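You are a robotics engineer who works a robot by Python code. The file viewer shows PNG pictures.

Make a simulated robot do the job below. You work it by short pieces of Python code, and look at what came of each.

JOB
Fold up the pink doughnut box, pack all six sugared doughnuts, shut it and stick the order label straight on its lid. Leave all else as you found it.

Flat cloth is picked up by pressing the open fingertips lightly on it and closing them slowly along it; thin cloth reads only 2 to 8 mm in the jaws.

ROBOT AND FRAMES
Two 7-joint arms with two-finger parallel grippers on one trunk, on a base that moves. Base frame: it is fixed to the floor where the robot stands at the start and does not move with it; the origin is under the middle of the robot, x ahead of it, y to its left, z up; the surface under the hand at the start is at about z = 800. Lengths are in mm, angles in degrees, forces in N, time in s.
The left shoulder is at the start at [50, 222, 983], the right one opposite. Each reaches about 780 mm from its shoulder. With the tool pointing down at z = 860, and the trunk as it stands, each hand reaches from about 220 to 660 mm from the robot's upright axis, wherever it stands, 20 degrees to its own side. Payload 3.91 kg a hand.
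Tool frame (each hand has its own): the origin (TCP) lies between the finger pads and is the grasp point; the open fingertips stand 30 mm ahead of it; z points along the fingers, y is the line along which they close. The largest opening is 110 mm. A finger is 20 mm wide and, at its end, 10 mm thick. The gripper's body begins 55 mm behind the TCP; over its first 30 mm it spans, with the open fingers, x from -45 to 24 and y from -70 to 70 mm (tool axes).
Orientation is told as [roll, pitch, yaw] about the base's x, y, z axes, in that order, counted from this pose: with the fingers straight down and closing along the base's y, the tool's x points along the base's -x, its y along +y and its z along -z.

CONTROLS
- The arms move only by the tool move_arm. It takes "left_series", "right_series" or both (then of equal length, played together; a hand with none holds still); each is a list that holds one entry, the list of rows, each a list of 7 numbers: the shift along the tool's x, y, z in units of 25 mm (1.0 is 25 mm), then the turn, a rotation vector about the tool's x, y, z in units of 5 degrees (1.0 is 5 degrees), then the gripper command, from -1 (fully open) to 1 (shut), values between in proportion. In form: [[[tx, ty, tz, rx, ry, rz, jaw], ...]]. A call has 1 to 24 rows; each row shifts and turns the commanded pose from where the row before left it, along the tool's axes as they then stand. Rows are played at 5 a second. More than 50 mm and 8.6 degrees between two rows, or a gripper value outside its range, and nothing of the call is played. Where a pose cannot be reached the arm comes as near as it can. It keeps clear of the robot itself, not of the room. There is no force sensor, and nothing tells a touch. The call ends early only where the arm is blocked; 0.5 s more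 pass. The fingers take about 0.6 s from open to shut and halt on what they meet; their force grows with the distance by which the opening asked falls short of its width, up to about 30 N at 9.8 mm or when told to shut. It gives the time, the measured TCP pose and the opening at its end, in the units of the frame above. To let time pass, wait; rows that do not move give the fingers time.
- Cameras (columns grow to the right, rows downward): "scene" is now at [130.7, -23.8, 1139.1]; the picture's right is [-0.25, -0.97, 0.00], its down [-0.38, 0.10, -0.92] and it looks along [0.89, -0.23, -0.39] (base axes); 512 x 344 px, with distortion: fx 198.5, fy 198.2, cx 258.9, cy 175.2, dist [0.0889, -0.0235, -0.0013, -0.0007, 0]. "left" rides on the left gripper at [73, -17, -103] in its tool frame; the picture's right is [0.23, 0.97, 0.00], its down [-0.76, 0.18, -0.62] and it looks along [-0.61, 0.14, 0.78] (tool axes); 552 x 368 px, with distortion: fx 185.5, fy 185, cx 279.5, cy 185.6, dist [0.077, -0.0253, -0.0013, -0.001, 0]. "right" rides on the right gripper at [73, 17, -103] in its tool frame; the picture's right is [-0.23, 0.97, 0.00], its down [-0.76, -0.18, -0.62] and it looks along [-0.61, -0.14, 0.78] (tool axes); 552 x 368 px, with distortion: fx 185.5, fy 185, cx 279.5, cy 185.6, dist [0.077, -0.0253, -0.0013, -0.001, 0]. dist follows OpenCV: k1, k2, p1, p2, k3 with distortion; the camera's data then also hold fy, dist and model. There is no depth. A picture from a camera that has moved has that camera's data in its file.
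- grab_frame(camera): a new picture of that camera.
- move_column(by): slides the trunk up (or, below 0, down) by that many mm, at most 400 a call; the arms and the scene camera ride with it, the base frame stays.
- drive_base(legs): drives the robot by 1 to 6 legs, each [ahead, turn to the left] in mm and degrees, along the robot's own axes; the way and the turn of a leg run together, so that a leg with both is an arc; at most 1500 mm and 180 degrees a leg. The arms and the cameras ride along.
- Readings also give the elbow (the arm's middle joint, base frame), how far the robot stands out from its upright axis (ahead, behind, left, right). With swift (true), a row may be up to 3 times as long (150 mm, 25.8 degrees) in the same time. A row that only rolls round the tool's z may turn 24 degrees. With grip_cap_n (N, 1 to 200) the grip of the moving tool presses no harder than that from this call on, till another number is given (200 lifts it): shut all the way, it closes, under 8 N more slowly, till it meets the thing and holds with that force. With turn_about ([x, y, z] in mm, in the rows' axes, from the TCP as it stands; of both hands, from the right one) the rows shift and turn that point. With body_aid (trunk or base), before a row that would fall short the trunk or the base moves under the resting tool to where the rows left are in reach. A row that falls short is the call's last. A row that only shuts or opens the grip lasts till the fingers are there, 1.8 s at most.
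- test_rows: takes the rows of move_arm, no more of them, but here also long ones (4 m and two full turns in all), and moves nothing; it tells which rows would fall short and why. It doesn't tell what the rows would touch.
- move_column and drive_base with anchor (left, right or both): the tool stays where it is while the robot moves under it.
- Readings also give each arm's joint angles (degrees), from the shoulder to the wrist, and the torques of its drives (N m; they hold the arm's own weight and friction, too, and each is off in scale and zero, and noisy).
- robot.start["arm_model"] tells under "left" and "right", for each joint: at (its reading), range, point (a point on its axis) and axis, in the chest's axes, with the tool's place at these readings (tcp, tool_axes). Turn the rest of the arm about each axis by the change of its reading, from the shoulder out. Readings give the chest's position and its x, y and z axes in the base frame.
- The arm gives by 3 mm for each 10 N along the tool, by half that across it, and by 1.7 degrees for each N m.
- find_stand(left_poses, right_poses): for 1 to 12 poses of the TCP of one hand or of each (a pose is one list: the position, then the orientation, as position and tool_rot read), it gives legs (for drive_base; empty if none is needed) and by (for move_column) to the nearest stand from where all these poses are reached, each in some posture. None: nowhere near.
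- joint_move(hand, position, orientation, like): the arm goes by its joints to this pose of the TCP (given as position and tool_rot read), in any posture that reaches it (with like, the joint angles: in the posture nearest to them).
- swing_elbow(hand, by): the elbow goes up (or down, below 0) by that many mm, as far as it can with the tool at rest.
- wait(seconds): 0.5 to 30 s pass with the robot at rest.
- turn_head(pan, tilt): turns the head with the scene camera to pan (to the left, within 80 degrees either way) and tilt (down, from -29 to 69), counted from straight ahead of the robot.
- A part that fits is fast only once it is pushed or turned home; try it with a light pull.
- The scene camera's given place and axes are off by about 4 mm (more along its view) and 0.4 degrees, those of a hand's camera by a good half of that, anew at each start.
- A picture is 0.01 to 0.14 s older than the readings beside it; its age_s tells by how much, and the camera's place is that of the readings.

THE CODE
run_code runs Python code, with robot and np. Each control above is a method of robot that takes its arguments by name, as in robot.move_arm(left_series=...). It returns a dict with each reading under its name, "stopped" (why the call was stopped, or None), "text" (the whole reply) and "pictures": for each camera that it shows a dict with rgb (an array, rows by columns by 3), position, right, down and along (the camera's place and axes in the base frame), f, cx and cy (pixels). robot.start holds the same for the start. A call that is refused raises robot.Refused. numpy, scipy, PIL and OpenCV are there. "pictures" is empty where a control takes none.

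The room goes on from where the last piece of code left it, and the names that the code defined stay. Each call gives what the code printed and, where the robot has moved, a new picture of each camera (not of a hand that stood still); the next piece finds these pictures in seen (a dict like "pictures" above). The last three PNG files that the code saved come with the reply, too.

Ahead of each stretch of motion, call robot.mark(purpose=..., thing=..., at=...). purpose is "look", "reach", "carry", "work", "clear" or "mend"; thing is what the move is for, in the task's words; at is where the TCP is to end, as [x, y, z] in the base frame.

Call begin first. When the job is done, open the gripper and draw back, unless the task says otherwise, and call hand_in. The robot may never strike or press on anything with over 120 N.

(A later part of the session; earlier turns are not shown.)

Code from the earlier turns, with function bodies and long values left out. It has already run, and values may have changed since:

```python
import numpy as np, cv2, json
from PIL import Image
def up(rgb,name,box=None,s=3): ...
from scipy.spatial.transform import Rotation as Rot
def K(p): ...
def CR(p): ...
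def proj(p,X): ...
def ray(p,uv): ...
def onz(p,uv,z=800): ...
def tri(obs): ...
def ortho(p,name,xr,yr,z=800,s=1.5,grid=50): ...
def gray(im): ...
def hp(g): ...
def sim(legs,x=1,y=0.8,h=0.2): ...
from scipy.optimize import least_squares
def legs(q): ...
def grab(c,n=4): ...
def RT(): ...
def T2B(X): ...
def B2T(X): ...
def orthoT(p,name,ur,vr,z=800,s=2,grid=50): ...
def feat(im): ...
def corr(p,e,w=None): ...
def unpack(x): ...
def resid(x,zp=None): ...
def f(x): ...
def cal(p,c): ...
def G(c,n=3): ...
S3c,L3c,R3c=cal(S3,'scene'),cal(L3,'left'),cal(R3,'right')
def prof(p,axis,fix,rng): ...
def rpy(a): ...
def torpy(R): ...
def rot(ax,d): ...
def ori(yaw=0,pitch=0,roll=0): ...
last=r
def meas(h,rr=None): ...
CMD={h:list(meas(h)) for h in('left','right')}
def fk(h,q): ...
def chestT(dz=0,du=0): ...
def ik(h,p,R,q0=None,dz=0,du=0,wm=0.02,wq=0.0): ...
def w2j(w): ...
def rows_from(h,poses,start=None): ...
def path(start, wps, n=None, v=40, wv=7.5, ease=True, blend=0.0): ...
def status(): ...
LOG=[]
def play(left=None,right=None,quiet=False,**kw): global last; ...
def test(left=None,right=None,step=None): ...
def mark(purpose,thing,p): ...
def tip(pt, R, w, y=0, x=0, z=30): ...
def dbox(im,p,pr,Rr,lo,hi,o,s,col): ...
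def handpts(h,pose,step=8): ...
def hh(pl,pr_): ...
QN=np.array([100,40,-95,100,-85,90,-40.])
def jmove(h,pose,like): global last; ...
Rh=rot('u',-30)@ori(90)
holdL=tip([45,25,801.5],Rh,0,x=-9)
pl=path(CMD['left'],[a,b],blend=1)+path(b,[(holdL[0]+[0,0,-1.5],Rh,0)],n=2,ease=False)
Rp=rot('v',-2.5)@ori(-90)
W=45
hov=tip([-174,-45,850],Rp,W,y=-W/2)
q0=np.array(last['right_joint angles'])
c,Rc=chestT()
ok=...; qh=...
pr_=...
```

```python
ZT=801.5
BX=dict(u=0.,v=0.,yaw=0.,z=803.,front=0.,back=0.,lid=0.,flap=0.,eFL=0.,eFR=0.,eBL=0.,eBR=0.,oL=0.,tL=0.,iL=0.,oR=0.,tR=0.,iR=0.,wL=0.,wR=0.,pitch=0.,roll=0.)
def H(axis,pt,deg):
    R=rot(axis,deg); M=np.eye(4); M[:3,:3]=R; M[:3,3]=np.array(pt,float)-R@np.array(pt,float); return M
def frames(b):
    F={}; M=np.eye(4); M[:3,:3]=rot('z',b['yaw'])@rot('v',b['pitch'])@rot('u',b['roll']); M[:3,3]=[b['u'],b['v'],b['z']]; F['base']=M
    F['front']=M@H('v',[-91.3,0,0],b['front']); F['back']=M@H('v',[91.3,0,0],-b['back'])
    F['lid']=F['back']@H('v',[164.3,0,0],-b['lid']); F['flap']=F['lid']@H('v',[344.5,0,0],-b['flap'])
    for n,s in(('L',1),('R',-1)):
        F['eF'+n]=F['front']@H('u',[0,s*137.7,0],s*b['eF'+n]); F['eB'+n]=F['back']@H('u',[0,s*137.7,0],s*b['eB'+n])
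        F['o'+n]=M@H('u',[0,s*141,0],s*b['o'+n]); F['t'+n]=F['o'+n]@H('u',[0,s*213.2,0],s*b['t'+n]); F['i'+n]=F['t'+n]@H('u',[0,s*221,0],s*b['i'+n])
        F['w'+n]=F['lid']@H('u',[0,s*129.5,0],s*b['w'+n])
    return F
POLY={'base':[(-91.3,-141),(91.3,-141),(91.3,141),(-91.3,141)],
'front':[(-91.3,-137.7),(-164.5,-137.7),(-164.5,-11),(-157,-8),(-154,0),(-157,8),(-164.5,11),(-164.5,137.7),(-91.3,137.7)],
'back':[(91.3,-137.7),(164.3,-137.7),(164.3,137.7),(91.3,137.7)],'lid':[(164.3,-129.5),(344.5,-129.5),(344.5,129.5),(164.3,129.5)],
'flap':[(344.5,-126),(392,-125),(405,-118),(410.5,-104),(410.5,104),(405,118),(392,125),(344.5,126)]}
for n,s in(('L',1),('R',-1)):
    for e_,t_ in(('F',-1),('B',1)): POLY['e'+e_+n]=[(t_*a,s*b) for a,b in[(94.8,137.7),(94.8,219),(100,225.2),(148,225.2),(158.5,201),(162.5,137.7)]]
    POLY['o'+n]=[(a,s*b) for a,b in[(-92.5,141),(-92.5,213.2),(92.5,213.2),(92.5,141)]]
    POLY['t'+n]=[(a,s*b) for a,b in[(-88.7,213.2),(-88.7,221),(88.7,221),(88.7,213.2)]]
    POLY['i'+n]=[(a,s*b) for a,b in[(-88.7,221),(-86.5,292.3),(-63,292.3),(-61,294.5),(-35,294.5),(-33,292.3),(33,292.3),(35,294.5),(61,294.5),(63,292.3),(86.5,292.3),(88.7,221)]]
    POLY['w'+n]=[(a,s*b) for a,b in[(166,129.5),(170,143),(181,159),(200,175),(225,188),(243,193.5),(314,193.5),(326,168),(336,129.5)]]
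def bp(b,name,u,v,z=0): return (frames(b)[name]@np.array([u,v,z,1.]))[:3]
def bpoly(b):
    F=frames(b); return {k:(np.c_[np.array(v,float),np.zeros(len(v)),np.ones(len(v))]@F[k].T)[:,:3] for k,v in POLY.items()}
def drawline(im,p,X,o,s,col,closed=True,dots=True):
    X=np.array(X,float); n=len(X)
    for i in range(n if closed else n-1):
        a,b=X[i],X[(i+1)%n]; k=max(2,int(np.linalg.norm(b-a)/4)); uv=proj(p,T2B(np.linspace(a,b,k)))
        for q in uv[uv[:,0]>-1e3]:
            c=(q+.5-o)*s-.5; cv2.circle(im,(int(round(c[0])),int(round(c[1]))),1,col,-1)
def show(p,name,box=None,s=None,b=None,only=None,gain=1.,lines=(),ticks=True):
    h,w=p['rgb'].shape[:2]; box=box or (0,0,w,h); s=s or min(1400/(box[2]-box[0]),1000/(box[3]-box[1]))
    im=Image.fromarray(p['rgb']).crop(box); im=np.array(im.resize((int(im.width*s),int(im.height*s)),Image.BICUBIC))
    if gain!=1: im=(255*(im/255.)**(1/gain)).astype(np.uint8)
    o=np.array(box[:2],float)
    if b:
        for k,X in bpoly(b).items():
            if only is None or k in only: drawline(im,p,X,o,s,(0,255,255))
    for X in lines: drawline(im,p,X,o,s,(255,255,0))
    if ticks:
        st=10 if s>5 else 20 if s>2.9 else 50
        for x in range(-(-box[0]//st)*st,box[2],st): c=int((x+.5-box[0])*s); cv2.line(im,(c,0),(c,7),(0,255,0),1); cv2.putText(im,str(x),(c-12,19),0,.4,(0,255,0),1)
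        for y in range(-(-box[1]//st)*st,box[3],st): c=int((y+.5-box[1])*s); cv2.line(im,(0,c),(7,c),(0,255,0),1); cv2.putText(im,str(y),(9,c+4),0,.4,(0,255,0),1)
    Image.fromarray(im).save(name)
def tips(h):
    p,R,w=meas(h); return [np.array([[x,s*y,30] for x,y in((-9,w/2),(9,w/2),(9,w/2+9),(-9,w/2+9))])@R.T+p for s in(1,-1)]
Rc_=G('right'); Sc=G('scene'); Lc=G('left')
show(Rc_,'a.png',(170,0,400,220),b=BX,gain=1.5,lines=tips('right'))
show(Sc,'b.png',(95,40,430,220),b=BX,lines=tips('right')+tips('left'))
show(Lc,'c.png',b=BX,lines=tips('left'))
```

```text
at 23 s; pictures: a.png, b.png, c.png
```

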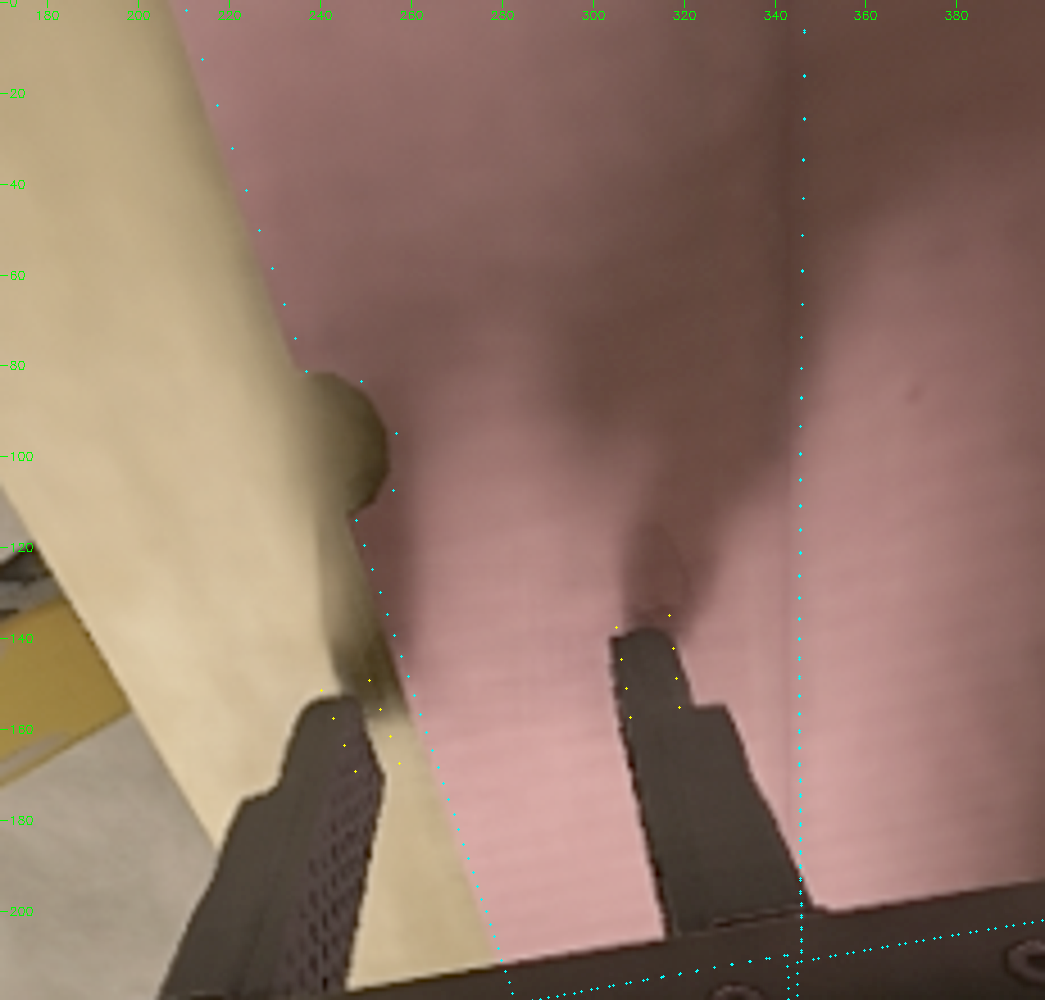

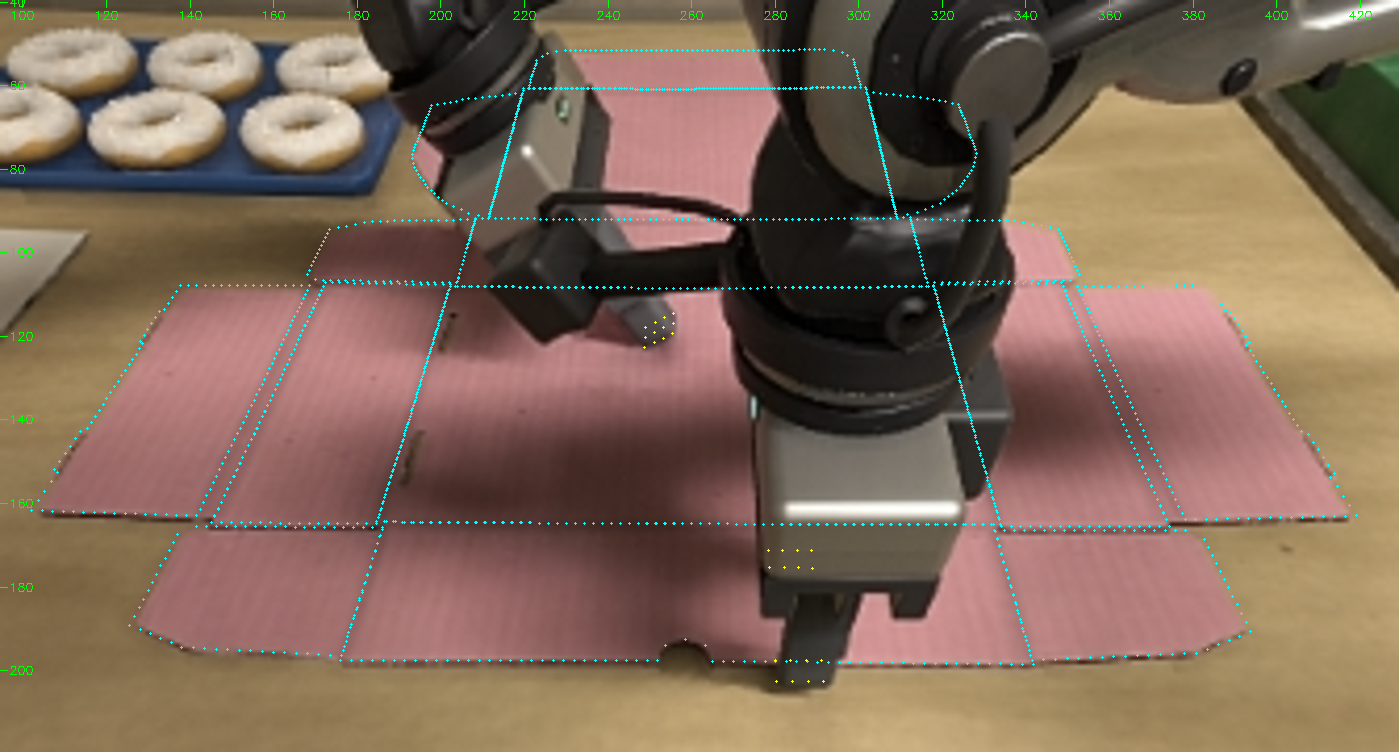

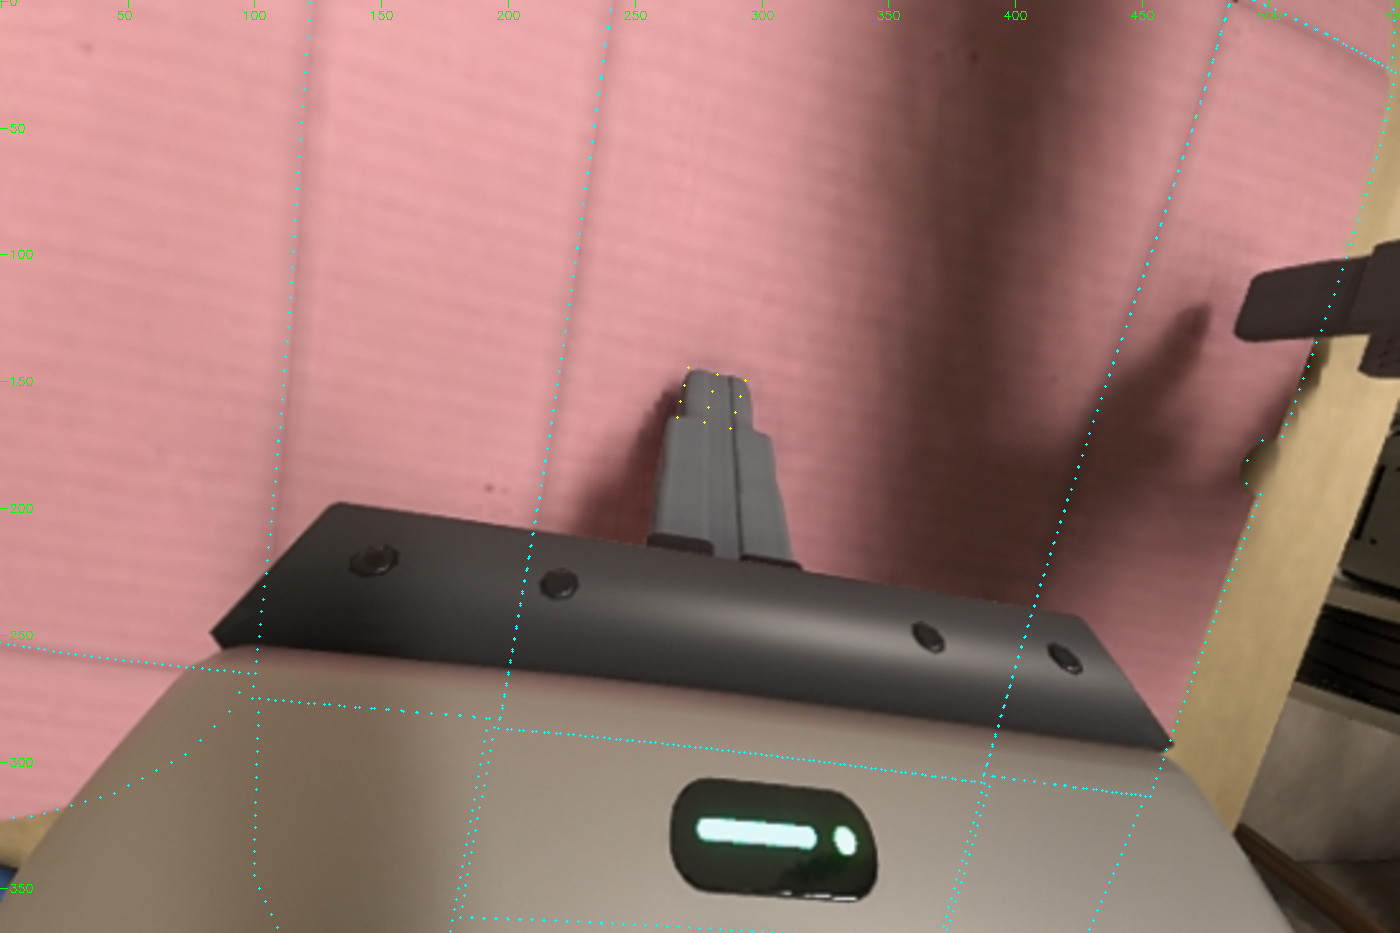

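```python
def sync(h):
    p,R,w=meas(h); CMD[h]=[p,R,CMD[h][2]]
def tp(h,y=0,x=0,z=30):
    p,R,w=meas(h); return (p+R@np.array([x,y,z],float)).round(1)
sync('right')
def pad(u,z,v=-45): return tip([u,v,z],Rp,W,y=-W/2)
mark("reach","edge of the front wall",pad(-164,800)[0])
play(right=[pad(-170,807),pad(-170,802),pad(-169.5,799.3),pad(-167,799),pad(-164.5,799),pad(-163,799)])
print(tp('right',-W/2))
Rc_=G('right'); show(Rc_,'a.png',(190,60,360,220),b=BX,gain=1.6,lines=tips('right'))
```

```text
left p [ 43.6  32.1 834.7] rpy [ 0.1 30.1 90.3] w 0.0 | meas-cmd [-1.4 -0.1  4.2] [-0.1  0.1  0.2] q [ 102   28 -104   84  -58   59  -44] elb [-144.  344. 1035.]
right p [-146.2  -45.5  832.2] rpy [  2.9   0.4 -89.9] w 44.2 | meas-cmd [-4.3 -0.5  2.2] [ 0.4 -0.4  0.1] q [ 110   25 -101  124  -79   78    8] elb [-135. -331. 1078.]
t 24.8 chest [-455.   -5.  983.] stopped None
[-167.1  -45.3  801.1]
at 25 s; pictures: scene, right, a.png
```

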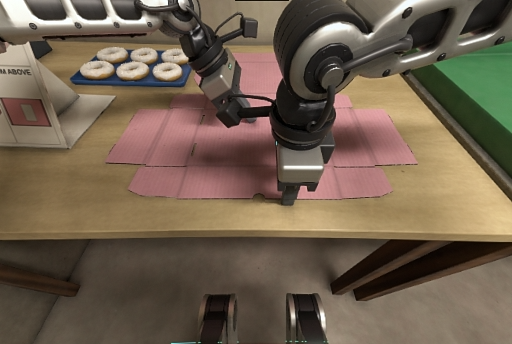

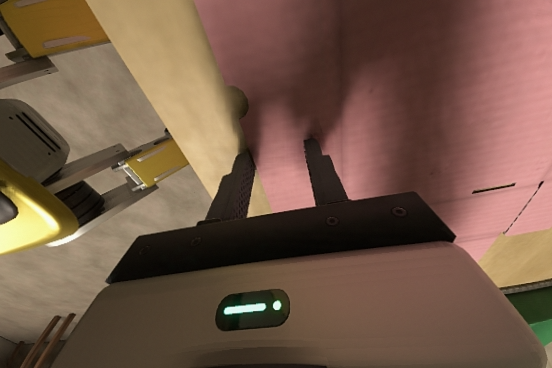

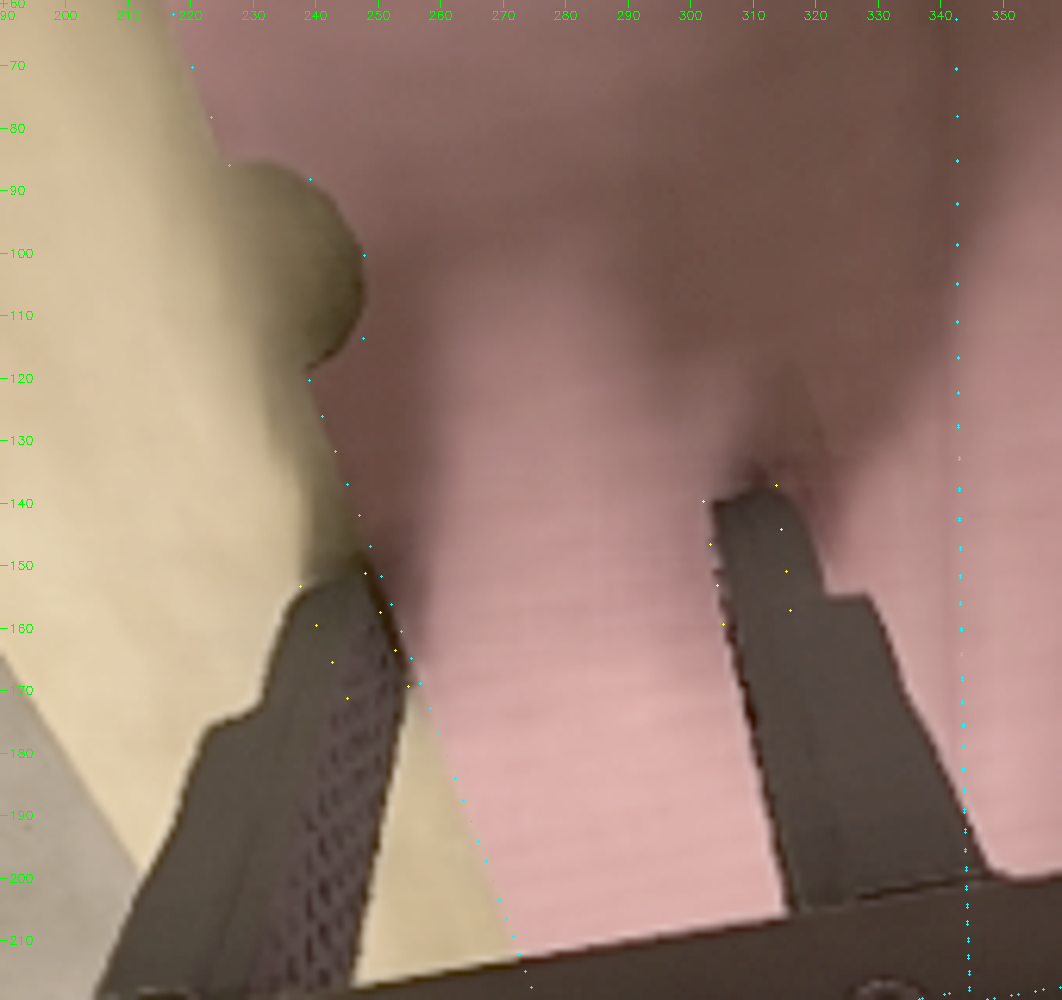

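```python
CMD['right'][0]=CMD['right'][0]-[2.0,0.6,0]
mark("work","front wall, fold it up",pad(-153.5,831)[0])
play(right=[pad(-162.3,799),pad(-162.0,801),pad(-161.6,805),pad(-160.8,810),pad(-159.4,816),pad(-157,824),pad(-154,831)])
print(tp('right',-W/2))
Rc_=G('right'); Sc=G('scene'); b=dict(BX,front=24)
show(Rc_,'a.png',(170,0,400,220),b=b,gain=1.6,lines=tips('right'))
show(Sc,'b.png',(95,40,430,220),b=b)
```

```text
left p [ 44.1  32.2 834.7] rpy [ 0.1 30.1 90.4] w 0.0 | meas-cmd [-0.9 -0.   4.2] [-0.1  0.1  0.3] q [ 102   28 -104   84  -58   59  -44] elb [-144.  344. 1035.]
right p [-132.9  -44.6  861. ] rpy [  2.9   0.4 -89.9] w 44.7 | meas-cmd [-0.   0.4 -1. ] [ 0.4 -0.4  0.1] q [113  25 -98 121 -74  81   4] elb [-145. -333. 1087.]
t 26.6 chest [-455.   -5.  983.] stopped None
[-153.8  -44.4  829.9]
at 27 s; pictures: scene, right, a.png, b.png
```

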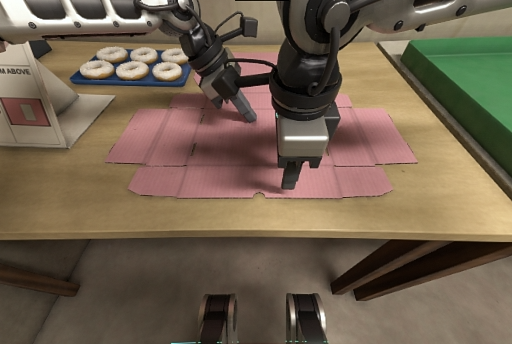

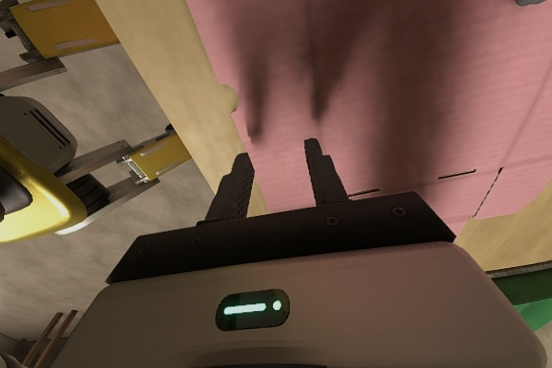

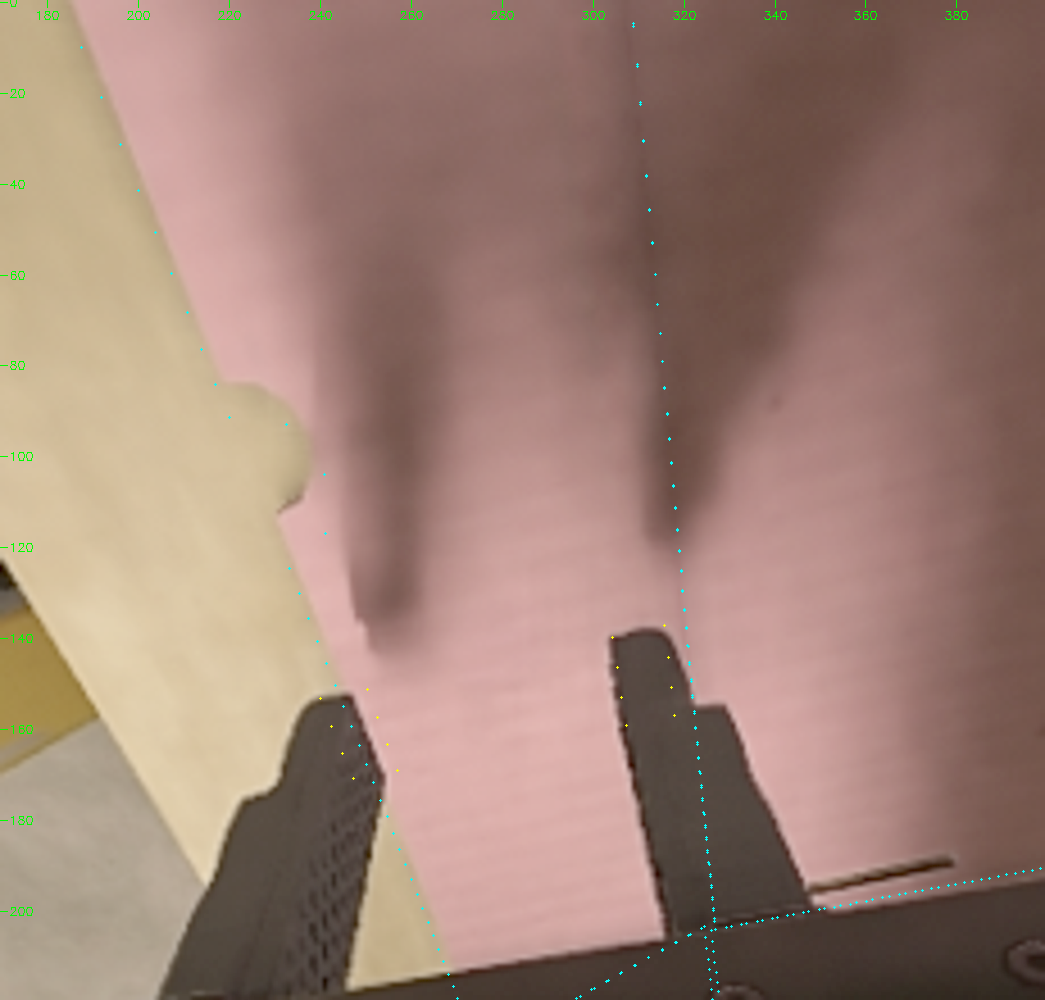

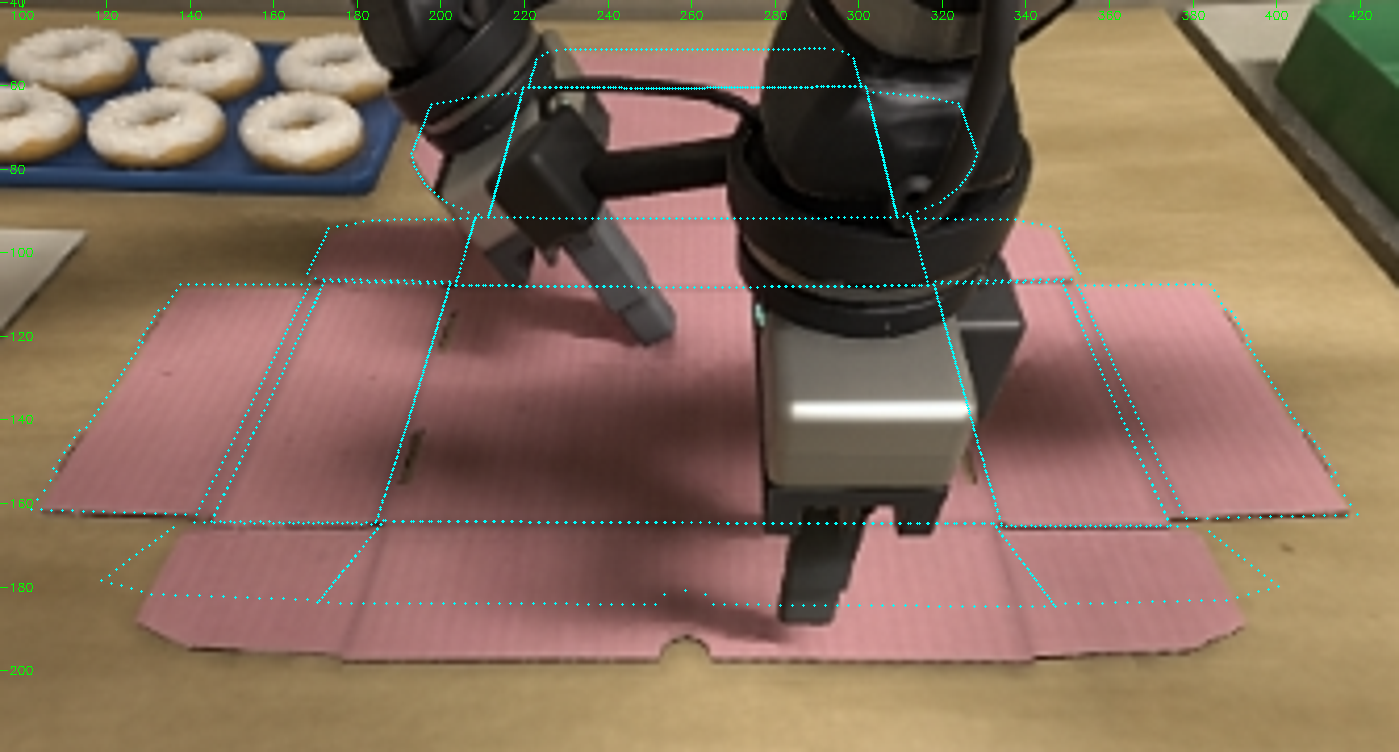

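```python
Sn=G('scene',6); Ln=G('left',4)
def shiftof(p1,p2,ur,vr,z=802):
    A=feat(orthoT(p1,None,ur,vr,z,4,0));B=feat(orthoT(p2,None,(ur[0]-8,ur[1]+8),(vr[0]-8,vr[1]+8),z,4,0))
    R=cv2.matchTemplate(B,A,cv2.TM_CCOEFF_NORMED); i,j=np.unravel_index(R.argmax(),R.shape); return -(i-32)/4,-(j-32)/4,round(float(R.max()),2)
for ur,vr in(((-110,-20),(200,310)),((-110,-20),(-310,-200)),((-180,-130),(120,240)),((-180,-130),(-240,-130)),((-235,-200),(100,250))): print(ur,vr,shiftof(S3c,Sn,ur,vr))
print('left cam, raw image shift',cv2.phaseCorrelate(Lc['rgb'][0:190,10:250].mean(2),Ln['rgb'][0:190,10:250].mean(2)))
print(Lc['position'],Ln['position'])
show(Sn,'a.png',(300,150,425,210),gain=1.2)
show(Ln,'b.png',(440,0,552,260),gain=1.3)
for l in LOG: print(l['time_s'],l['right_joint torques'],l['left_joint torques'])
```

```text
(-110, -20) (200, 310) (np.float64(0.25), np.float64(-0.5), 0.87)
(-110, -20) (-310, -200) (np.float64(2.25), np.float64(-0.5), 0.93)
(-180, -130) (120, 240) (np.float64(1.0), np.float64(-0.25), 0.73)
(-180, -130) (-240, -130) (np.float64(1.75), np.float64(-0.25), 0.85)
(-235, -200) (100, 250) (np.float64(0.0), np.float64(0.0), 0.98)
left cam, raw image shift ((-0.19050427492710753, 0.08936969677624518), 0.9532586808436404)
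[ 620.17 -524.28  959.08] [ 622.37 -523.88  958.58]
16.5 [6.03, 4.02, 1.97, -4.19, -0.06, -0.12, 0.08] [11.19, 0.65, 4.69, -0.46, -0.14, -0.27, -0.07]
21.5 [7.03, -1.56, 3.55, -2.97, -0.02, -0.15, 0.12] [11.13, 0.27, 4.91, -1.0, 0.01, -0.14, -0.05]
23.3 [9.06, 1.72, 3.78, -2.07, -0.1, -0.14, 0.1] [11.2, 0.05, 4.67, -0.72, 0.01, -0.16, -0.08]
24.8 [7.73, 2.01, 2.27, -2.82, -0.67, 0.13, -0.01] [11.25, 0.09, 4.47, -0.61, 0.09, -0.02, -0.05]
26.6 [9.08, 1.25, 3.89, -2.65, 0.03, -0.02, 0.0] [10.85, -0.1, 4.59, -0.56, 0.14, 0.0, -0.03]
at 27 s; pictures: a.png, b.png
```

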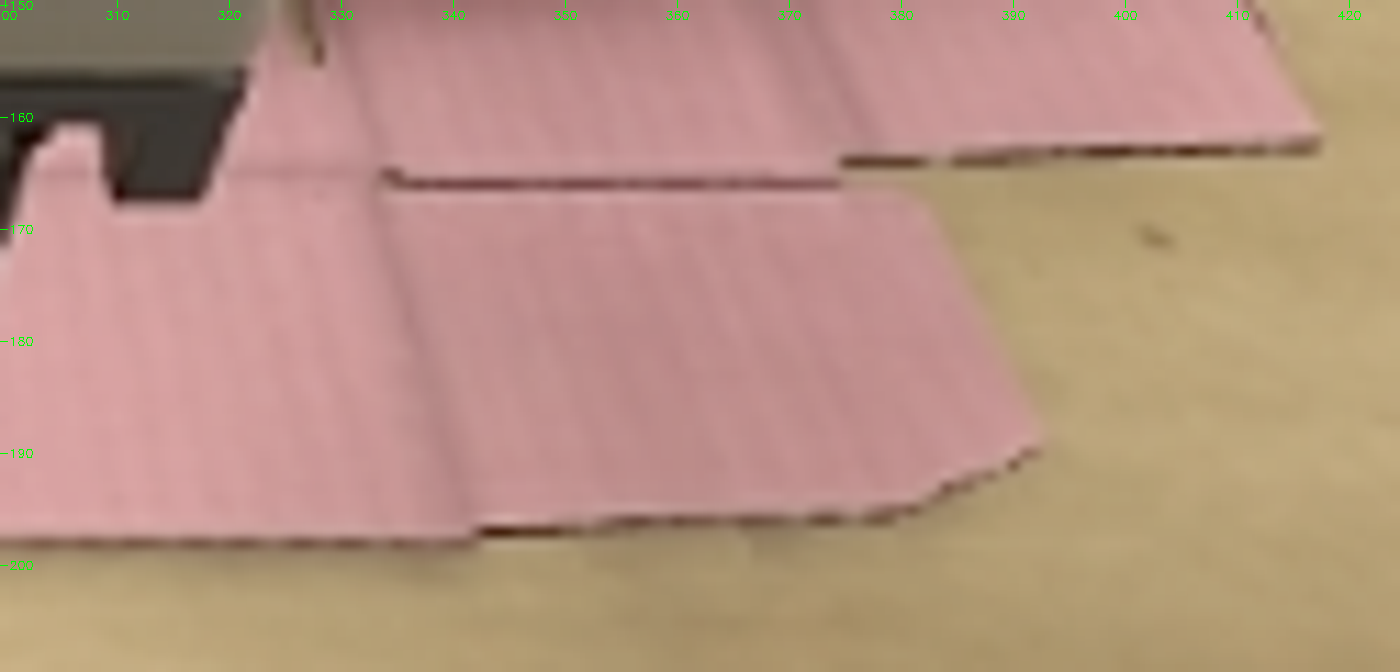

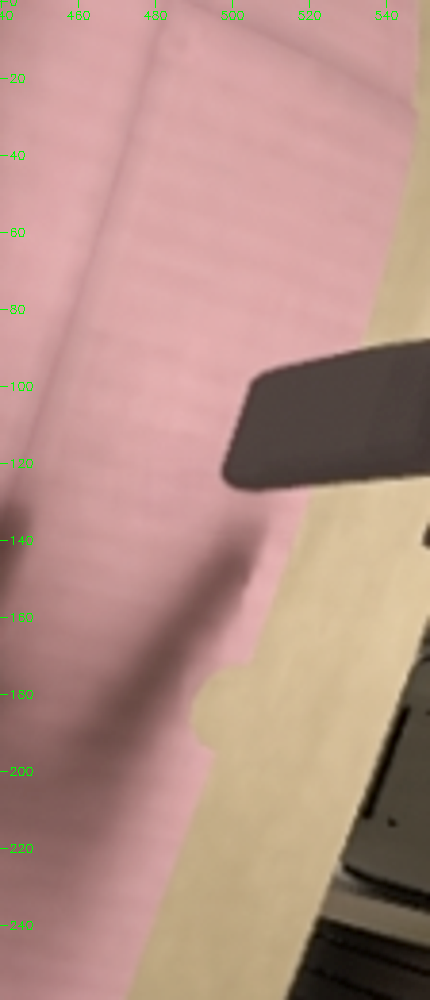

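```python
BX.update(u=1.3,v=-0.4,yaw=0.2,z=802.5)
Rp=rot('v',-1.5)@ori(-90); W=100
mark("mend","edge of the front wall",pad(-159.5,797.5)[0])
pr_=path(CMD['right'],[pad(-167,815),pad(-166.5,803)],n=4)+[pad(-166,798),pad(-163,797.5),pad(-159.5,797.5)]
hl=(CMD['left'][0]+[0,0,-2.2],Rh,0)
play(right=pr_,left=[hl])
print(tp('right',-W/2),last['right_joint torques'],last['left_joint torques'])
Rc_=G('right'); Sn=G('scene'); show(Rc_,'a.png',(120,100,260,230),b=BX,gain=1.6,lines=tips('right'))
for ur,vr in(((-110,-20),(200,310)),((-110,-20),(-310,-200))): print(ur,vr,shiftof(S3c,Sn,ur,vr))
```

```text
left p [ 44.1  32.3 834.7] rpy [-0.3 30.3 90.2] w 0.0 | meas-cmd [-0.9  0.1  6.4] [-0.3 -0.3  0.3] q [ 102   28 -104   84  -59   59  -44] elb [-145.  346. 1032.]
right p [-113.1  -44.8  831.2] rpy [  1.5   0.4 -90. ] w 99.9 | meas-cmd [-2.8  0.2  2.4] [ 0.4 -0.  -0. ] q [ 109   25 -102  117  -78   79    0] elb [-135. -331. 1072.]
t 28.3 chest [-457.   -7.  983.] stopped None
[-162.3  -44.6  799.9] [8.47, 2.02, 2.68, -3.86, -1.39, -0.05, 0.01] [9.54, -0.7, 3.68, 0.4, 0.21, 0.39, -0.05]
(-110, -20) (200, 310) (np.float64(0.25), np.float64(-0.5), 0.81)
(-110, -20) (-310, -200) (np.float64(2.75), np.float64(-0.5), 0.86)
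at 28 s; pictures: scene, right, a.png
```

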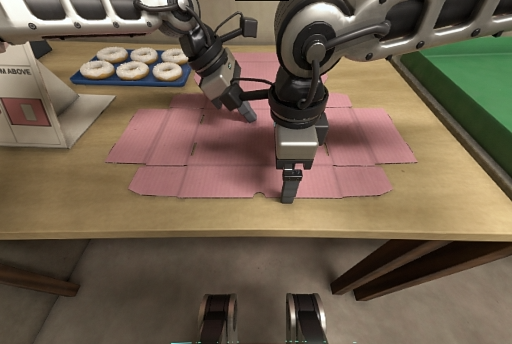

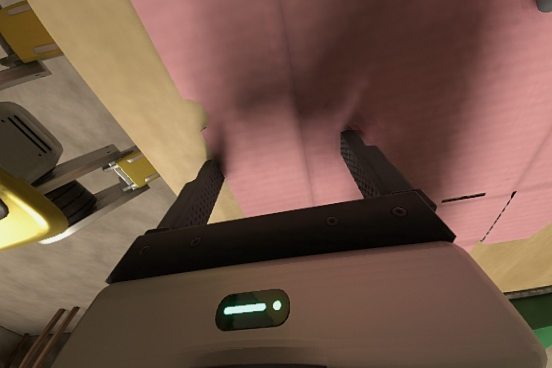

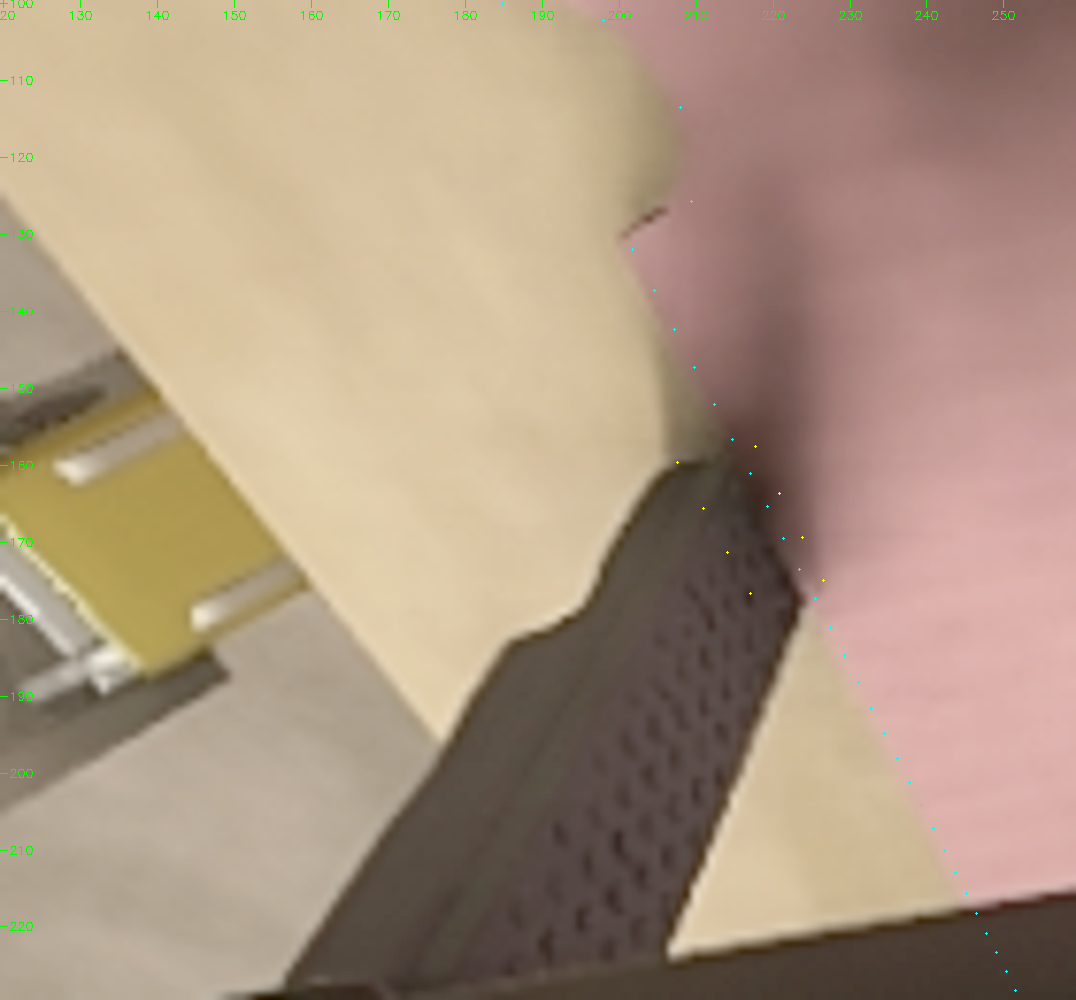

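```python
mark("work","front wall, fold it up",pad(-145,837)[0])
play(right=[pad(-157.5,798.5),pad(-157,801.5),pad(-155.5,813),pad(-150.5,827),pad(-145,837)])
print(tp('right',-W/2),last['right_joint torques'],last['left_joint torques'])
Rc_=G('right'); Sn=G('scene'); b=dict(BX,front=30)
show(Rc_,'a.png',(120,40,380,230),b=b,gain=1.6,lines=tips('right'))
show(Sn,'b.png',(95,40,430,220),b=b)
```

```text
left p [ 47.7  32.8 837. ] rpy [-1.  30.5 90.2] w 0.0 | meas-cmd [2.7 0.6 8.7] [-0.5 -0.9  0.7] q [ 102   28 -104   84  -59   58  -44] elb [-146.  345. 1030.]
right p [-101.5  -48.1  867.4] rpy [  0.7   0.  -89.3] w 101.5 | meas-cmd [-5.7 -3.1 -0.9] [-0.   0.8  0.7] q [112  25 -98 113 -72  84  -4] elb [-140. -332. 1083.]
t 29.7 chest [-457.   -8.  983.] stopped None
[-151.2  -48.7  836.8] [11.77, 3.17, 5.3, -5.79, -2.1, -0.83, 0.2] [6.07, -1.24, 1.02, 2.99, 0.57, 1.49, 0.04]
at 30 s; pictures: scene, right, left, a.png, b.png
```

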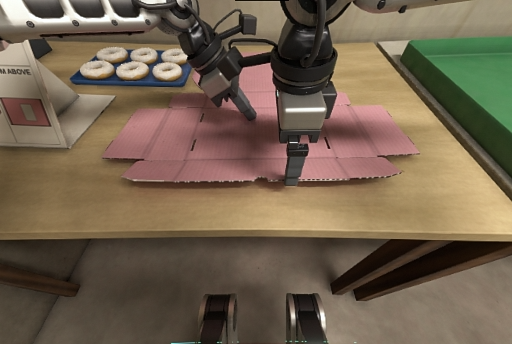

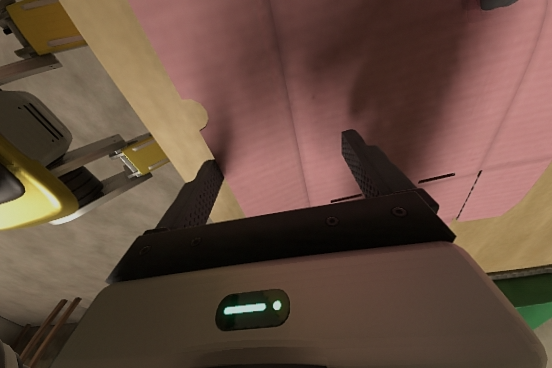

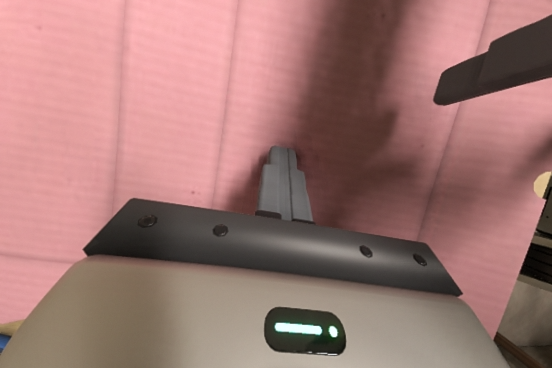

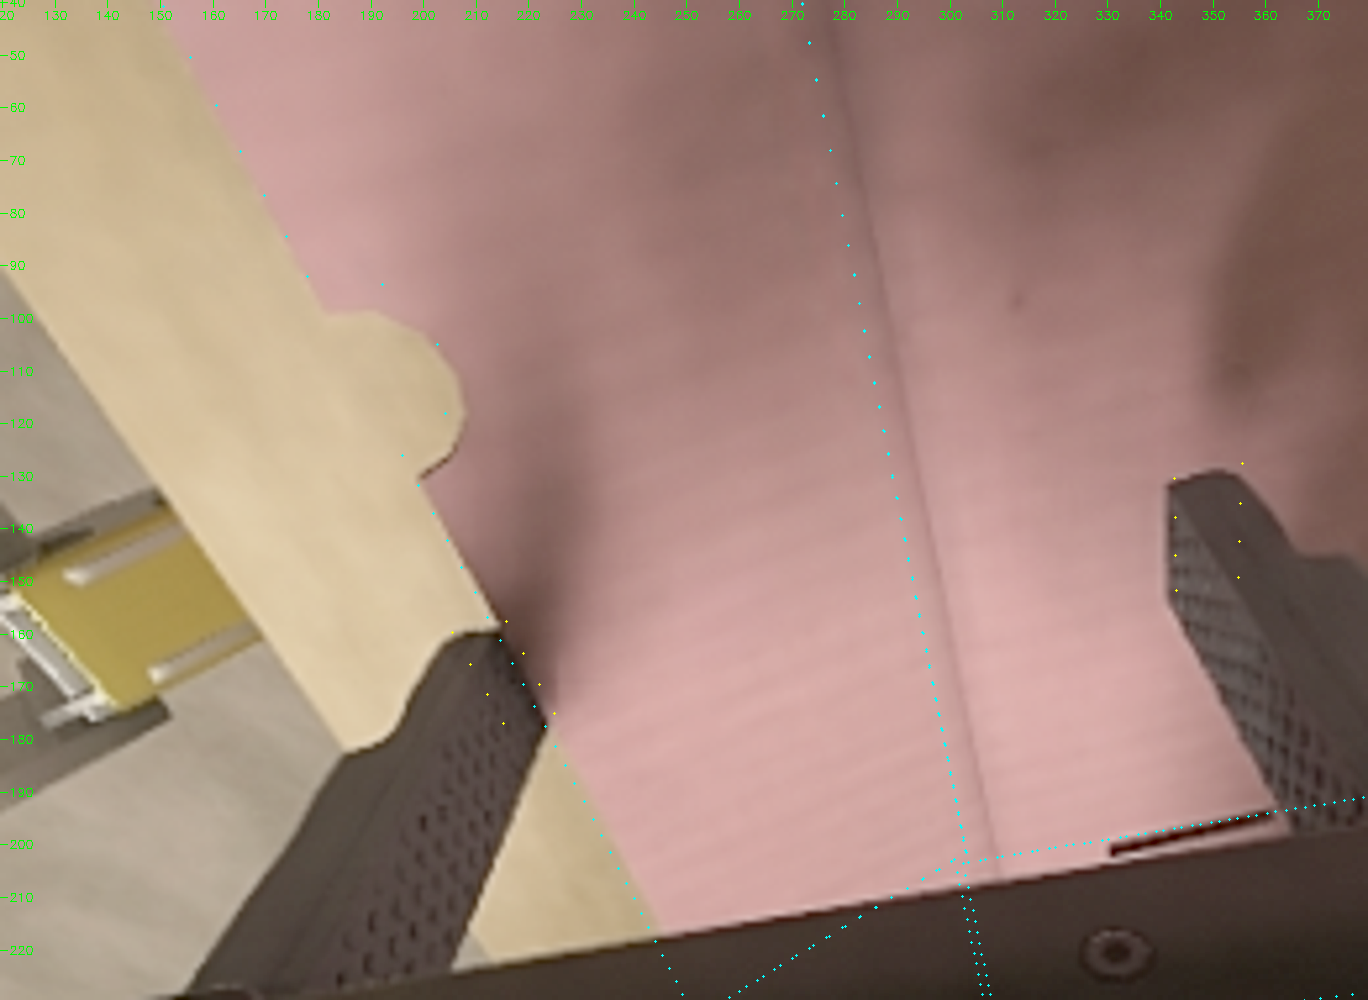

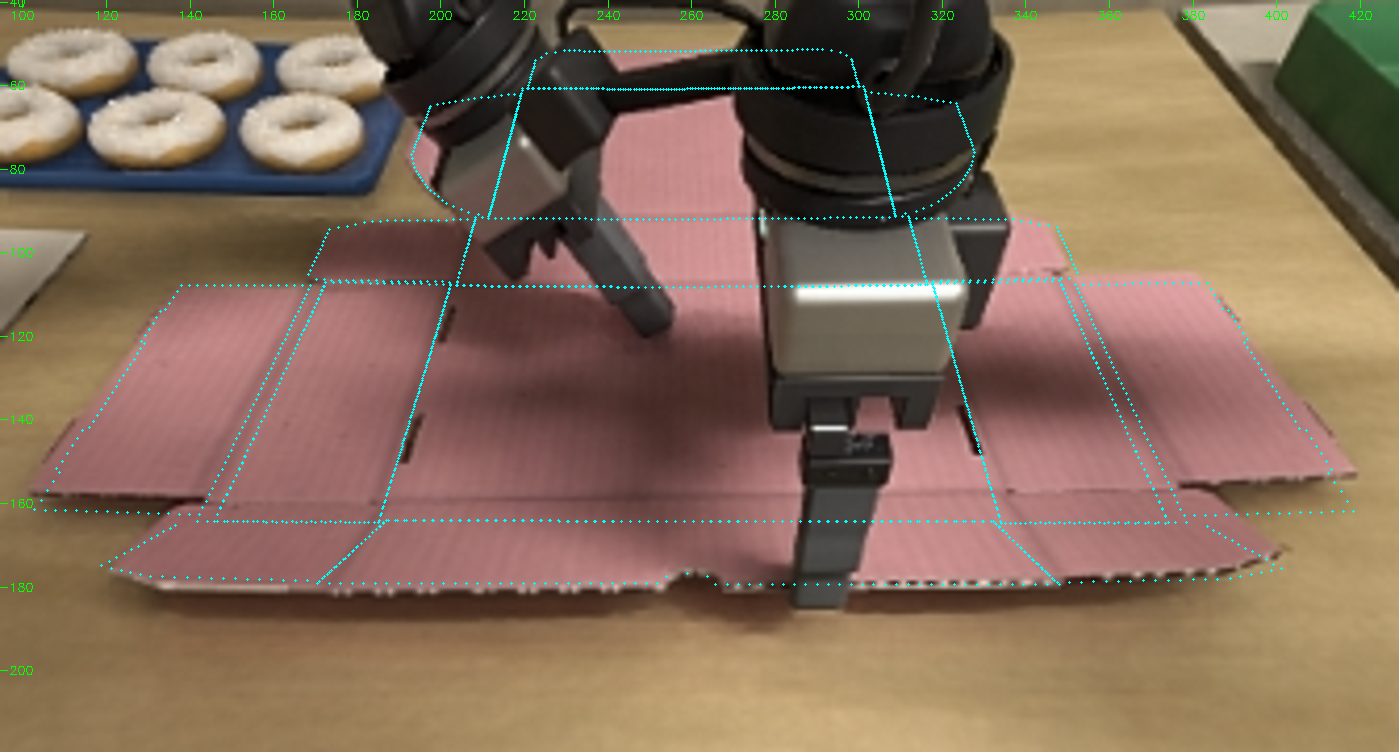

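```python
def fitb(b0,keys,obs,prior=None,verbose=True):
    # obs: (pic,panel,(u,v),pix) or (pic,panel,(u,v),(u2,v2),pix) for a pixel on that edge
    def res(x):
        b=dict(b0,**dict(zip(keys,x))); F=frames(b); out=[]
        for o in obs:
            g=lambda a:(F[o[1]]@np.array([a[0],a[1],a[2] if len(a)>2 else 0,1.]))[:3]
            if len(o)==4: out+=list(proj(o[0],T2B(g(o[2])))[0]-o[3])
            else:
                A,B_=T2B(g(o[2]))-o[0]['position'],T2B(g(o[3]))-o[0]['position']; n=np.cross(A,B_); n/=np.linalg.norm(n); out.append(o[0]['f']*float(ray(o[0],o[4])[0]@n))
        return np.r_[out,[(x[i]-b0[k])/(prior or {}).get(k,200) for i,k in enumerate(keys)]]
    s=least_squares(res,[b0[k] for k in keys],loss='soft_l1',f_scale=1.); b=dict(b0,**dict(zip(keys,map(float,s.x))))
    if verbose: print({k:round(b[k],1) for k in keys},'res',s.fun[:-len(keys)].round(1))
    return b
def jac(h,q):
    a,b,_=fk(h,q); J=np.zeros((6,7))
    for i in range(7):
        q2=np.array(q,float); q2[i]+=.01; a2,b2,_=fk(h,q2); J[:3,i]=(a2-a)/1000/np.radians(.01); J[3:,i]=Rot.from_matrix(b2@b.T).as_rotvec()/np.radians(.01)
    return J
def tipforce(h,l1,l0,y=0):
    # force that the hand puts on the world, from the change of torques between two nearly equal poses
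    q=l1[h+'_joint angles']; J=jac(h,q); R=fk(h,q)[1]; r_=R@np.array([0,y,30])/1000
    Jt=J[:3]+np.cross(J[3:].T,r_).T; w=1/np.array([.4,.4,.3,.3,.1,.1,.05])
    return np.linalg.lstsq(Jt.T*w[:,None],(np.array(l1[h+'_joint torques'])-l0[h+'_joint torques'])*w,rcond=None)[0].round(1)
print('right',tipforce('right',LOG[-1],LOG[-3],-50),tipforce('right',LOG[-2],LOG[-3],-50),'left',tipforce('left',LOG[-1],LOG[-3]),tipforce('left',LOG[-2],LOG[-3]))
o=[(Sn,'iL',(-86.5,292.3),(101.9,157.2)),(Sn,'iR',(-86.5,-292.3),(419.2,152.0)),(Sn,'base',(-91.3,138),(185,159.4)),(Sn,'base',(-91.3,-138),(335,156.8)),
(Sn,'front',(-154,0),(259.6,175.9)),(Sn,'eFL',(-148,225.2),(120.3,175.9)),(Sn,'eFR',(-148,-225.2),(401.3,172.3)),(Sn,'iR',(86.5,-292.3),(381.6,104.6)),(Sn,'iL',(86.5,292.3),(137.8,107.7)),
(Rc_,'front',(-164.5,-11),(199.3,130.3)),(Rc_,'front',(-164.5,11),(181,98.5)),(Rc_,'base',(-91.3,-100),(-91.3,100),(308.5,200)),(Rc_,'base',(-91.3,-100),(-91.3,100),(279,50))]
b=fitb(dict(BX,front=25),['u','v','z','yaw','pitch','roll','front'],o)
```

```text
right [10.5  2.9  3.1] [ 5.3  0.1 -5.8] left [-6.5 -0.5 -8.2] [-1.6 -0.4 -2.4]
{'u': 6.3, 'v': -1.1, 'z': 807.9, 'yaw': 1.3, 'pitch': 3.4, 'roll': -0.1, 'front': 16.5} res [-1.4  0.7  1.6  1.6  1.8 -0.2 -0.6  0.4  1.5  0.3 -0.6  0.1  1.3 -0.1 -0.1 -0.1 -0.3  0.2 -0.3  0.   0.2 -0.5 -0.7 -1.4]
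at 30 s; pictures: none, as the robot has not moved
```

```python
def arc(th,r,c=(-86,807)): return pad(c[0]-r*np.cos(np.radians(th)),c[1]+r*np.sin(np.radians(th)))
mark("work","front wall, fold it up",arc(70,61)[0])
play(right=[arc(34,65),arc(43,64.5),arc(52,64),arc(61,63),arc(70,61)])
print(tp('right',-W/2),tipforce('right',LOG[-1],LOG[-4],-50),tipforce('left',LOG[-1],LOG[-4]))
Rc_=G('right'); Sn=G('scene'); b=dict(BX,front=68,u=6,yaw=1.3,v=-1)
show(Rc_,'a.png',(120,40,380,230),b=b,gain=1.6,lines=tips('right'))
show(Sn,'b.png',(95,40,430,220),b=b)
```

```text
left p [ 45.8  32.1 834.2] rpy [-0.6 30.1 90.4] w 0.0 | meas-cmd [ 0.8 -0.1  5.9] [-0.1 -0.5  0.7] q [ 102   28 -104   84  -59   59  -44] elb [-143.  343. 1032.]
right p [-60.5 -45.4 896.6] rpy [  0.9   0.4 -89.7] w 100.8 | meas-cmd [-2.8 -0.4  1. ] [0.4 0.6 0.3] q [112  24 -96 103 -70  88 -12] elb [-138. -325. 1086.]
t 31.0 chest [-457.   -7.  983.] stopped None
[-110.   -45.5  865.8] [ 6.1  1.2 -1.8] [-3.7 -0.8 -2.8]
at 31 s; pictures: scene, right, left, a.png, b.png
```

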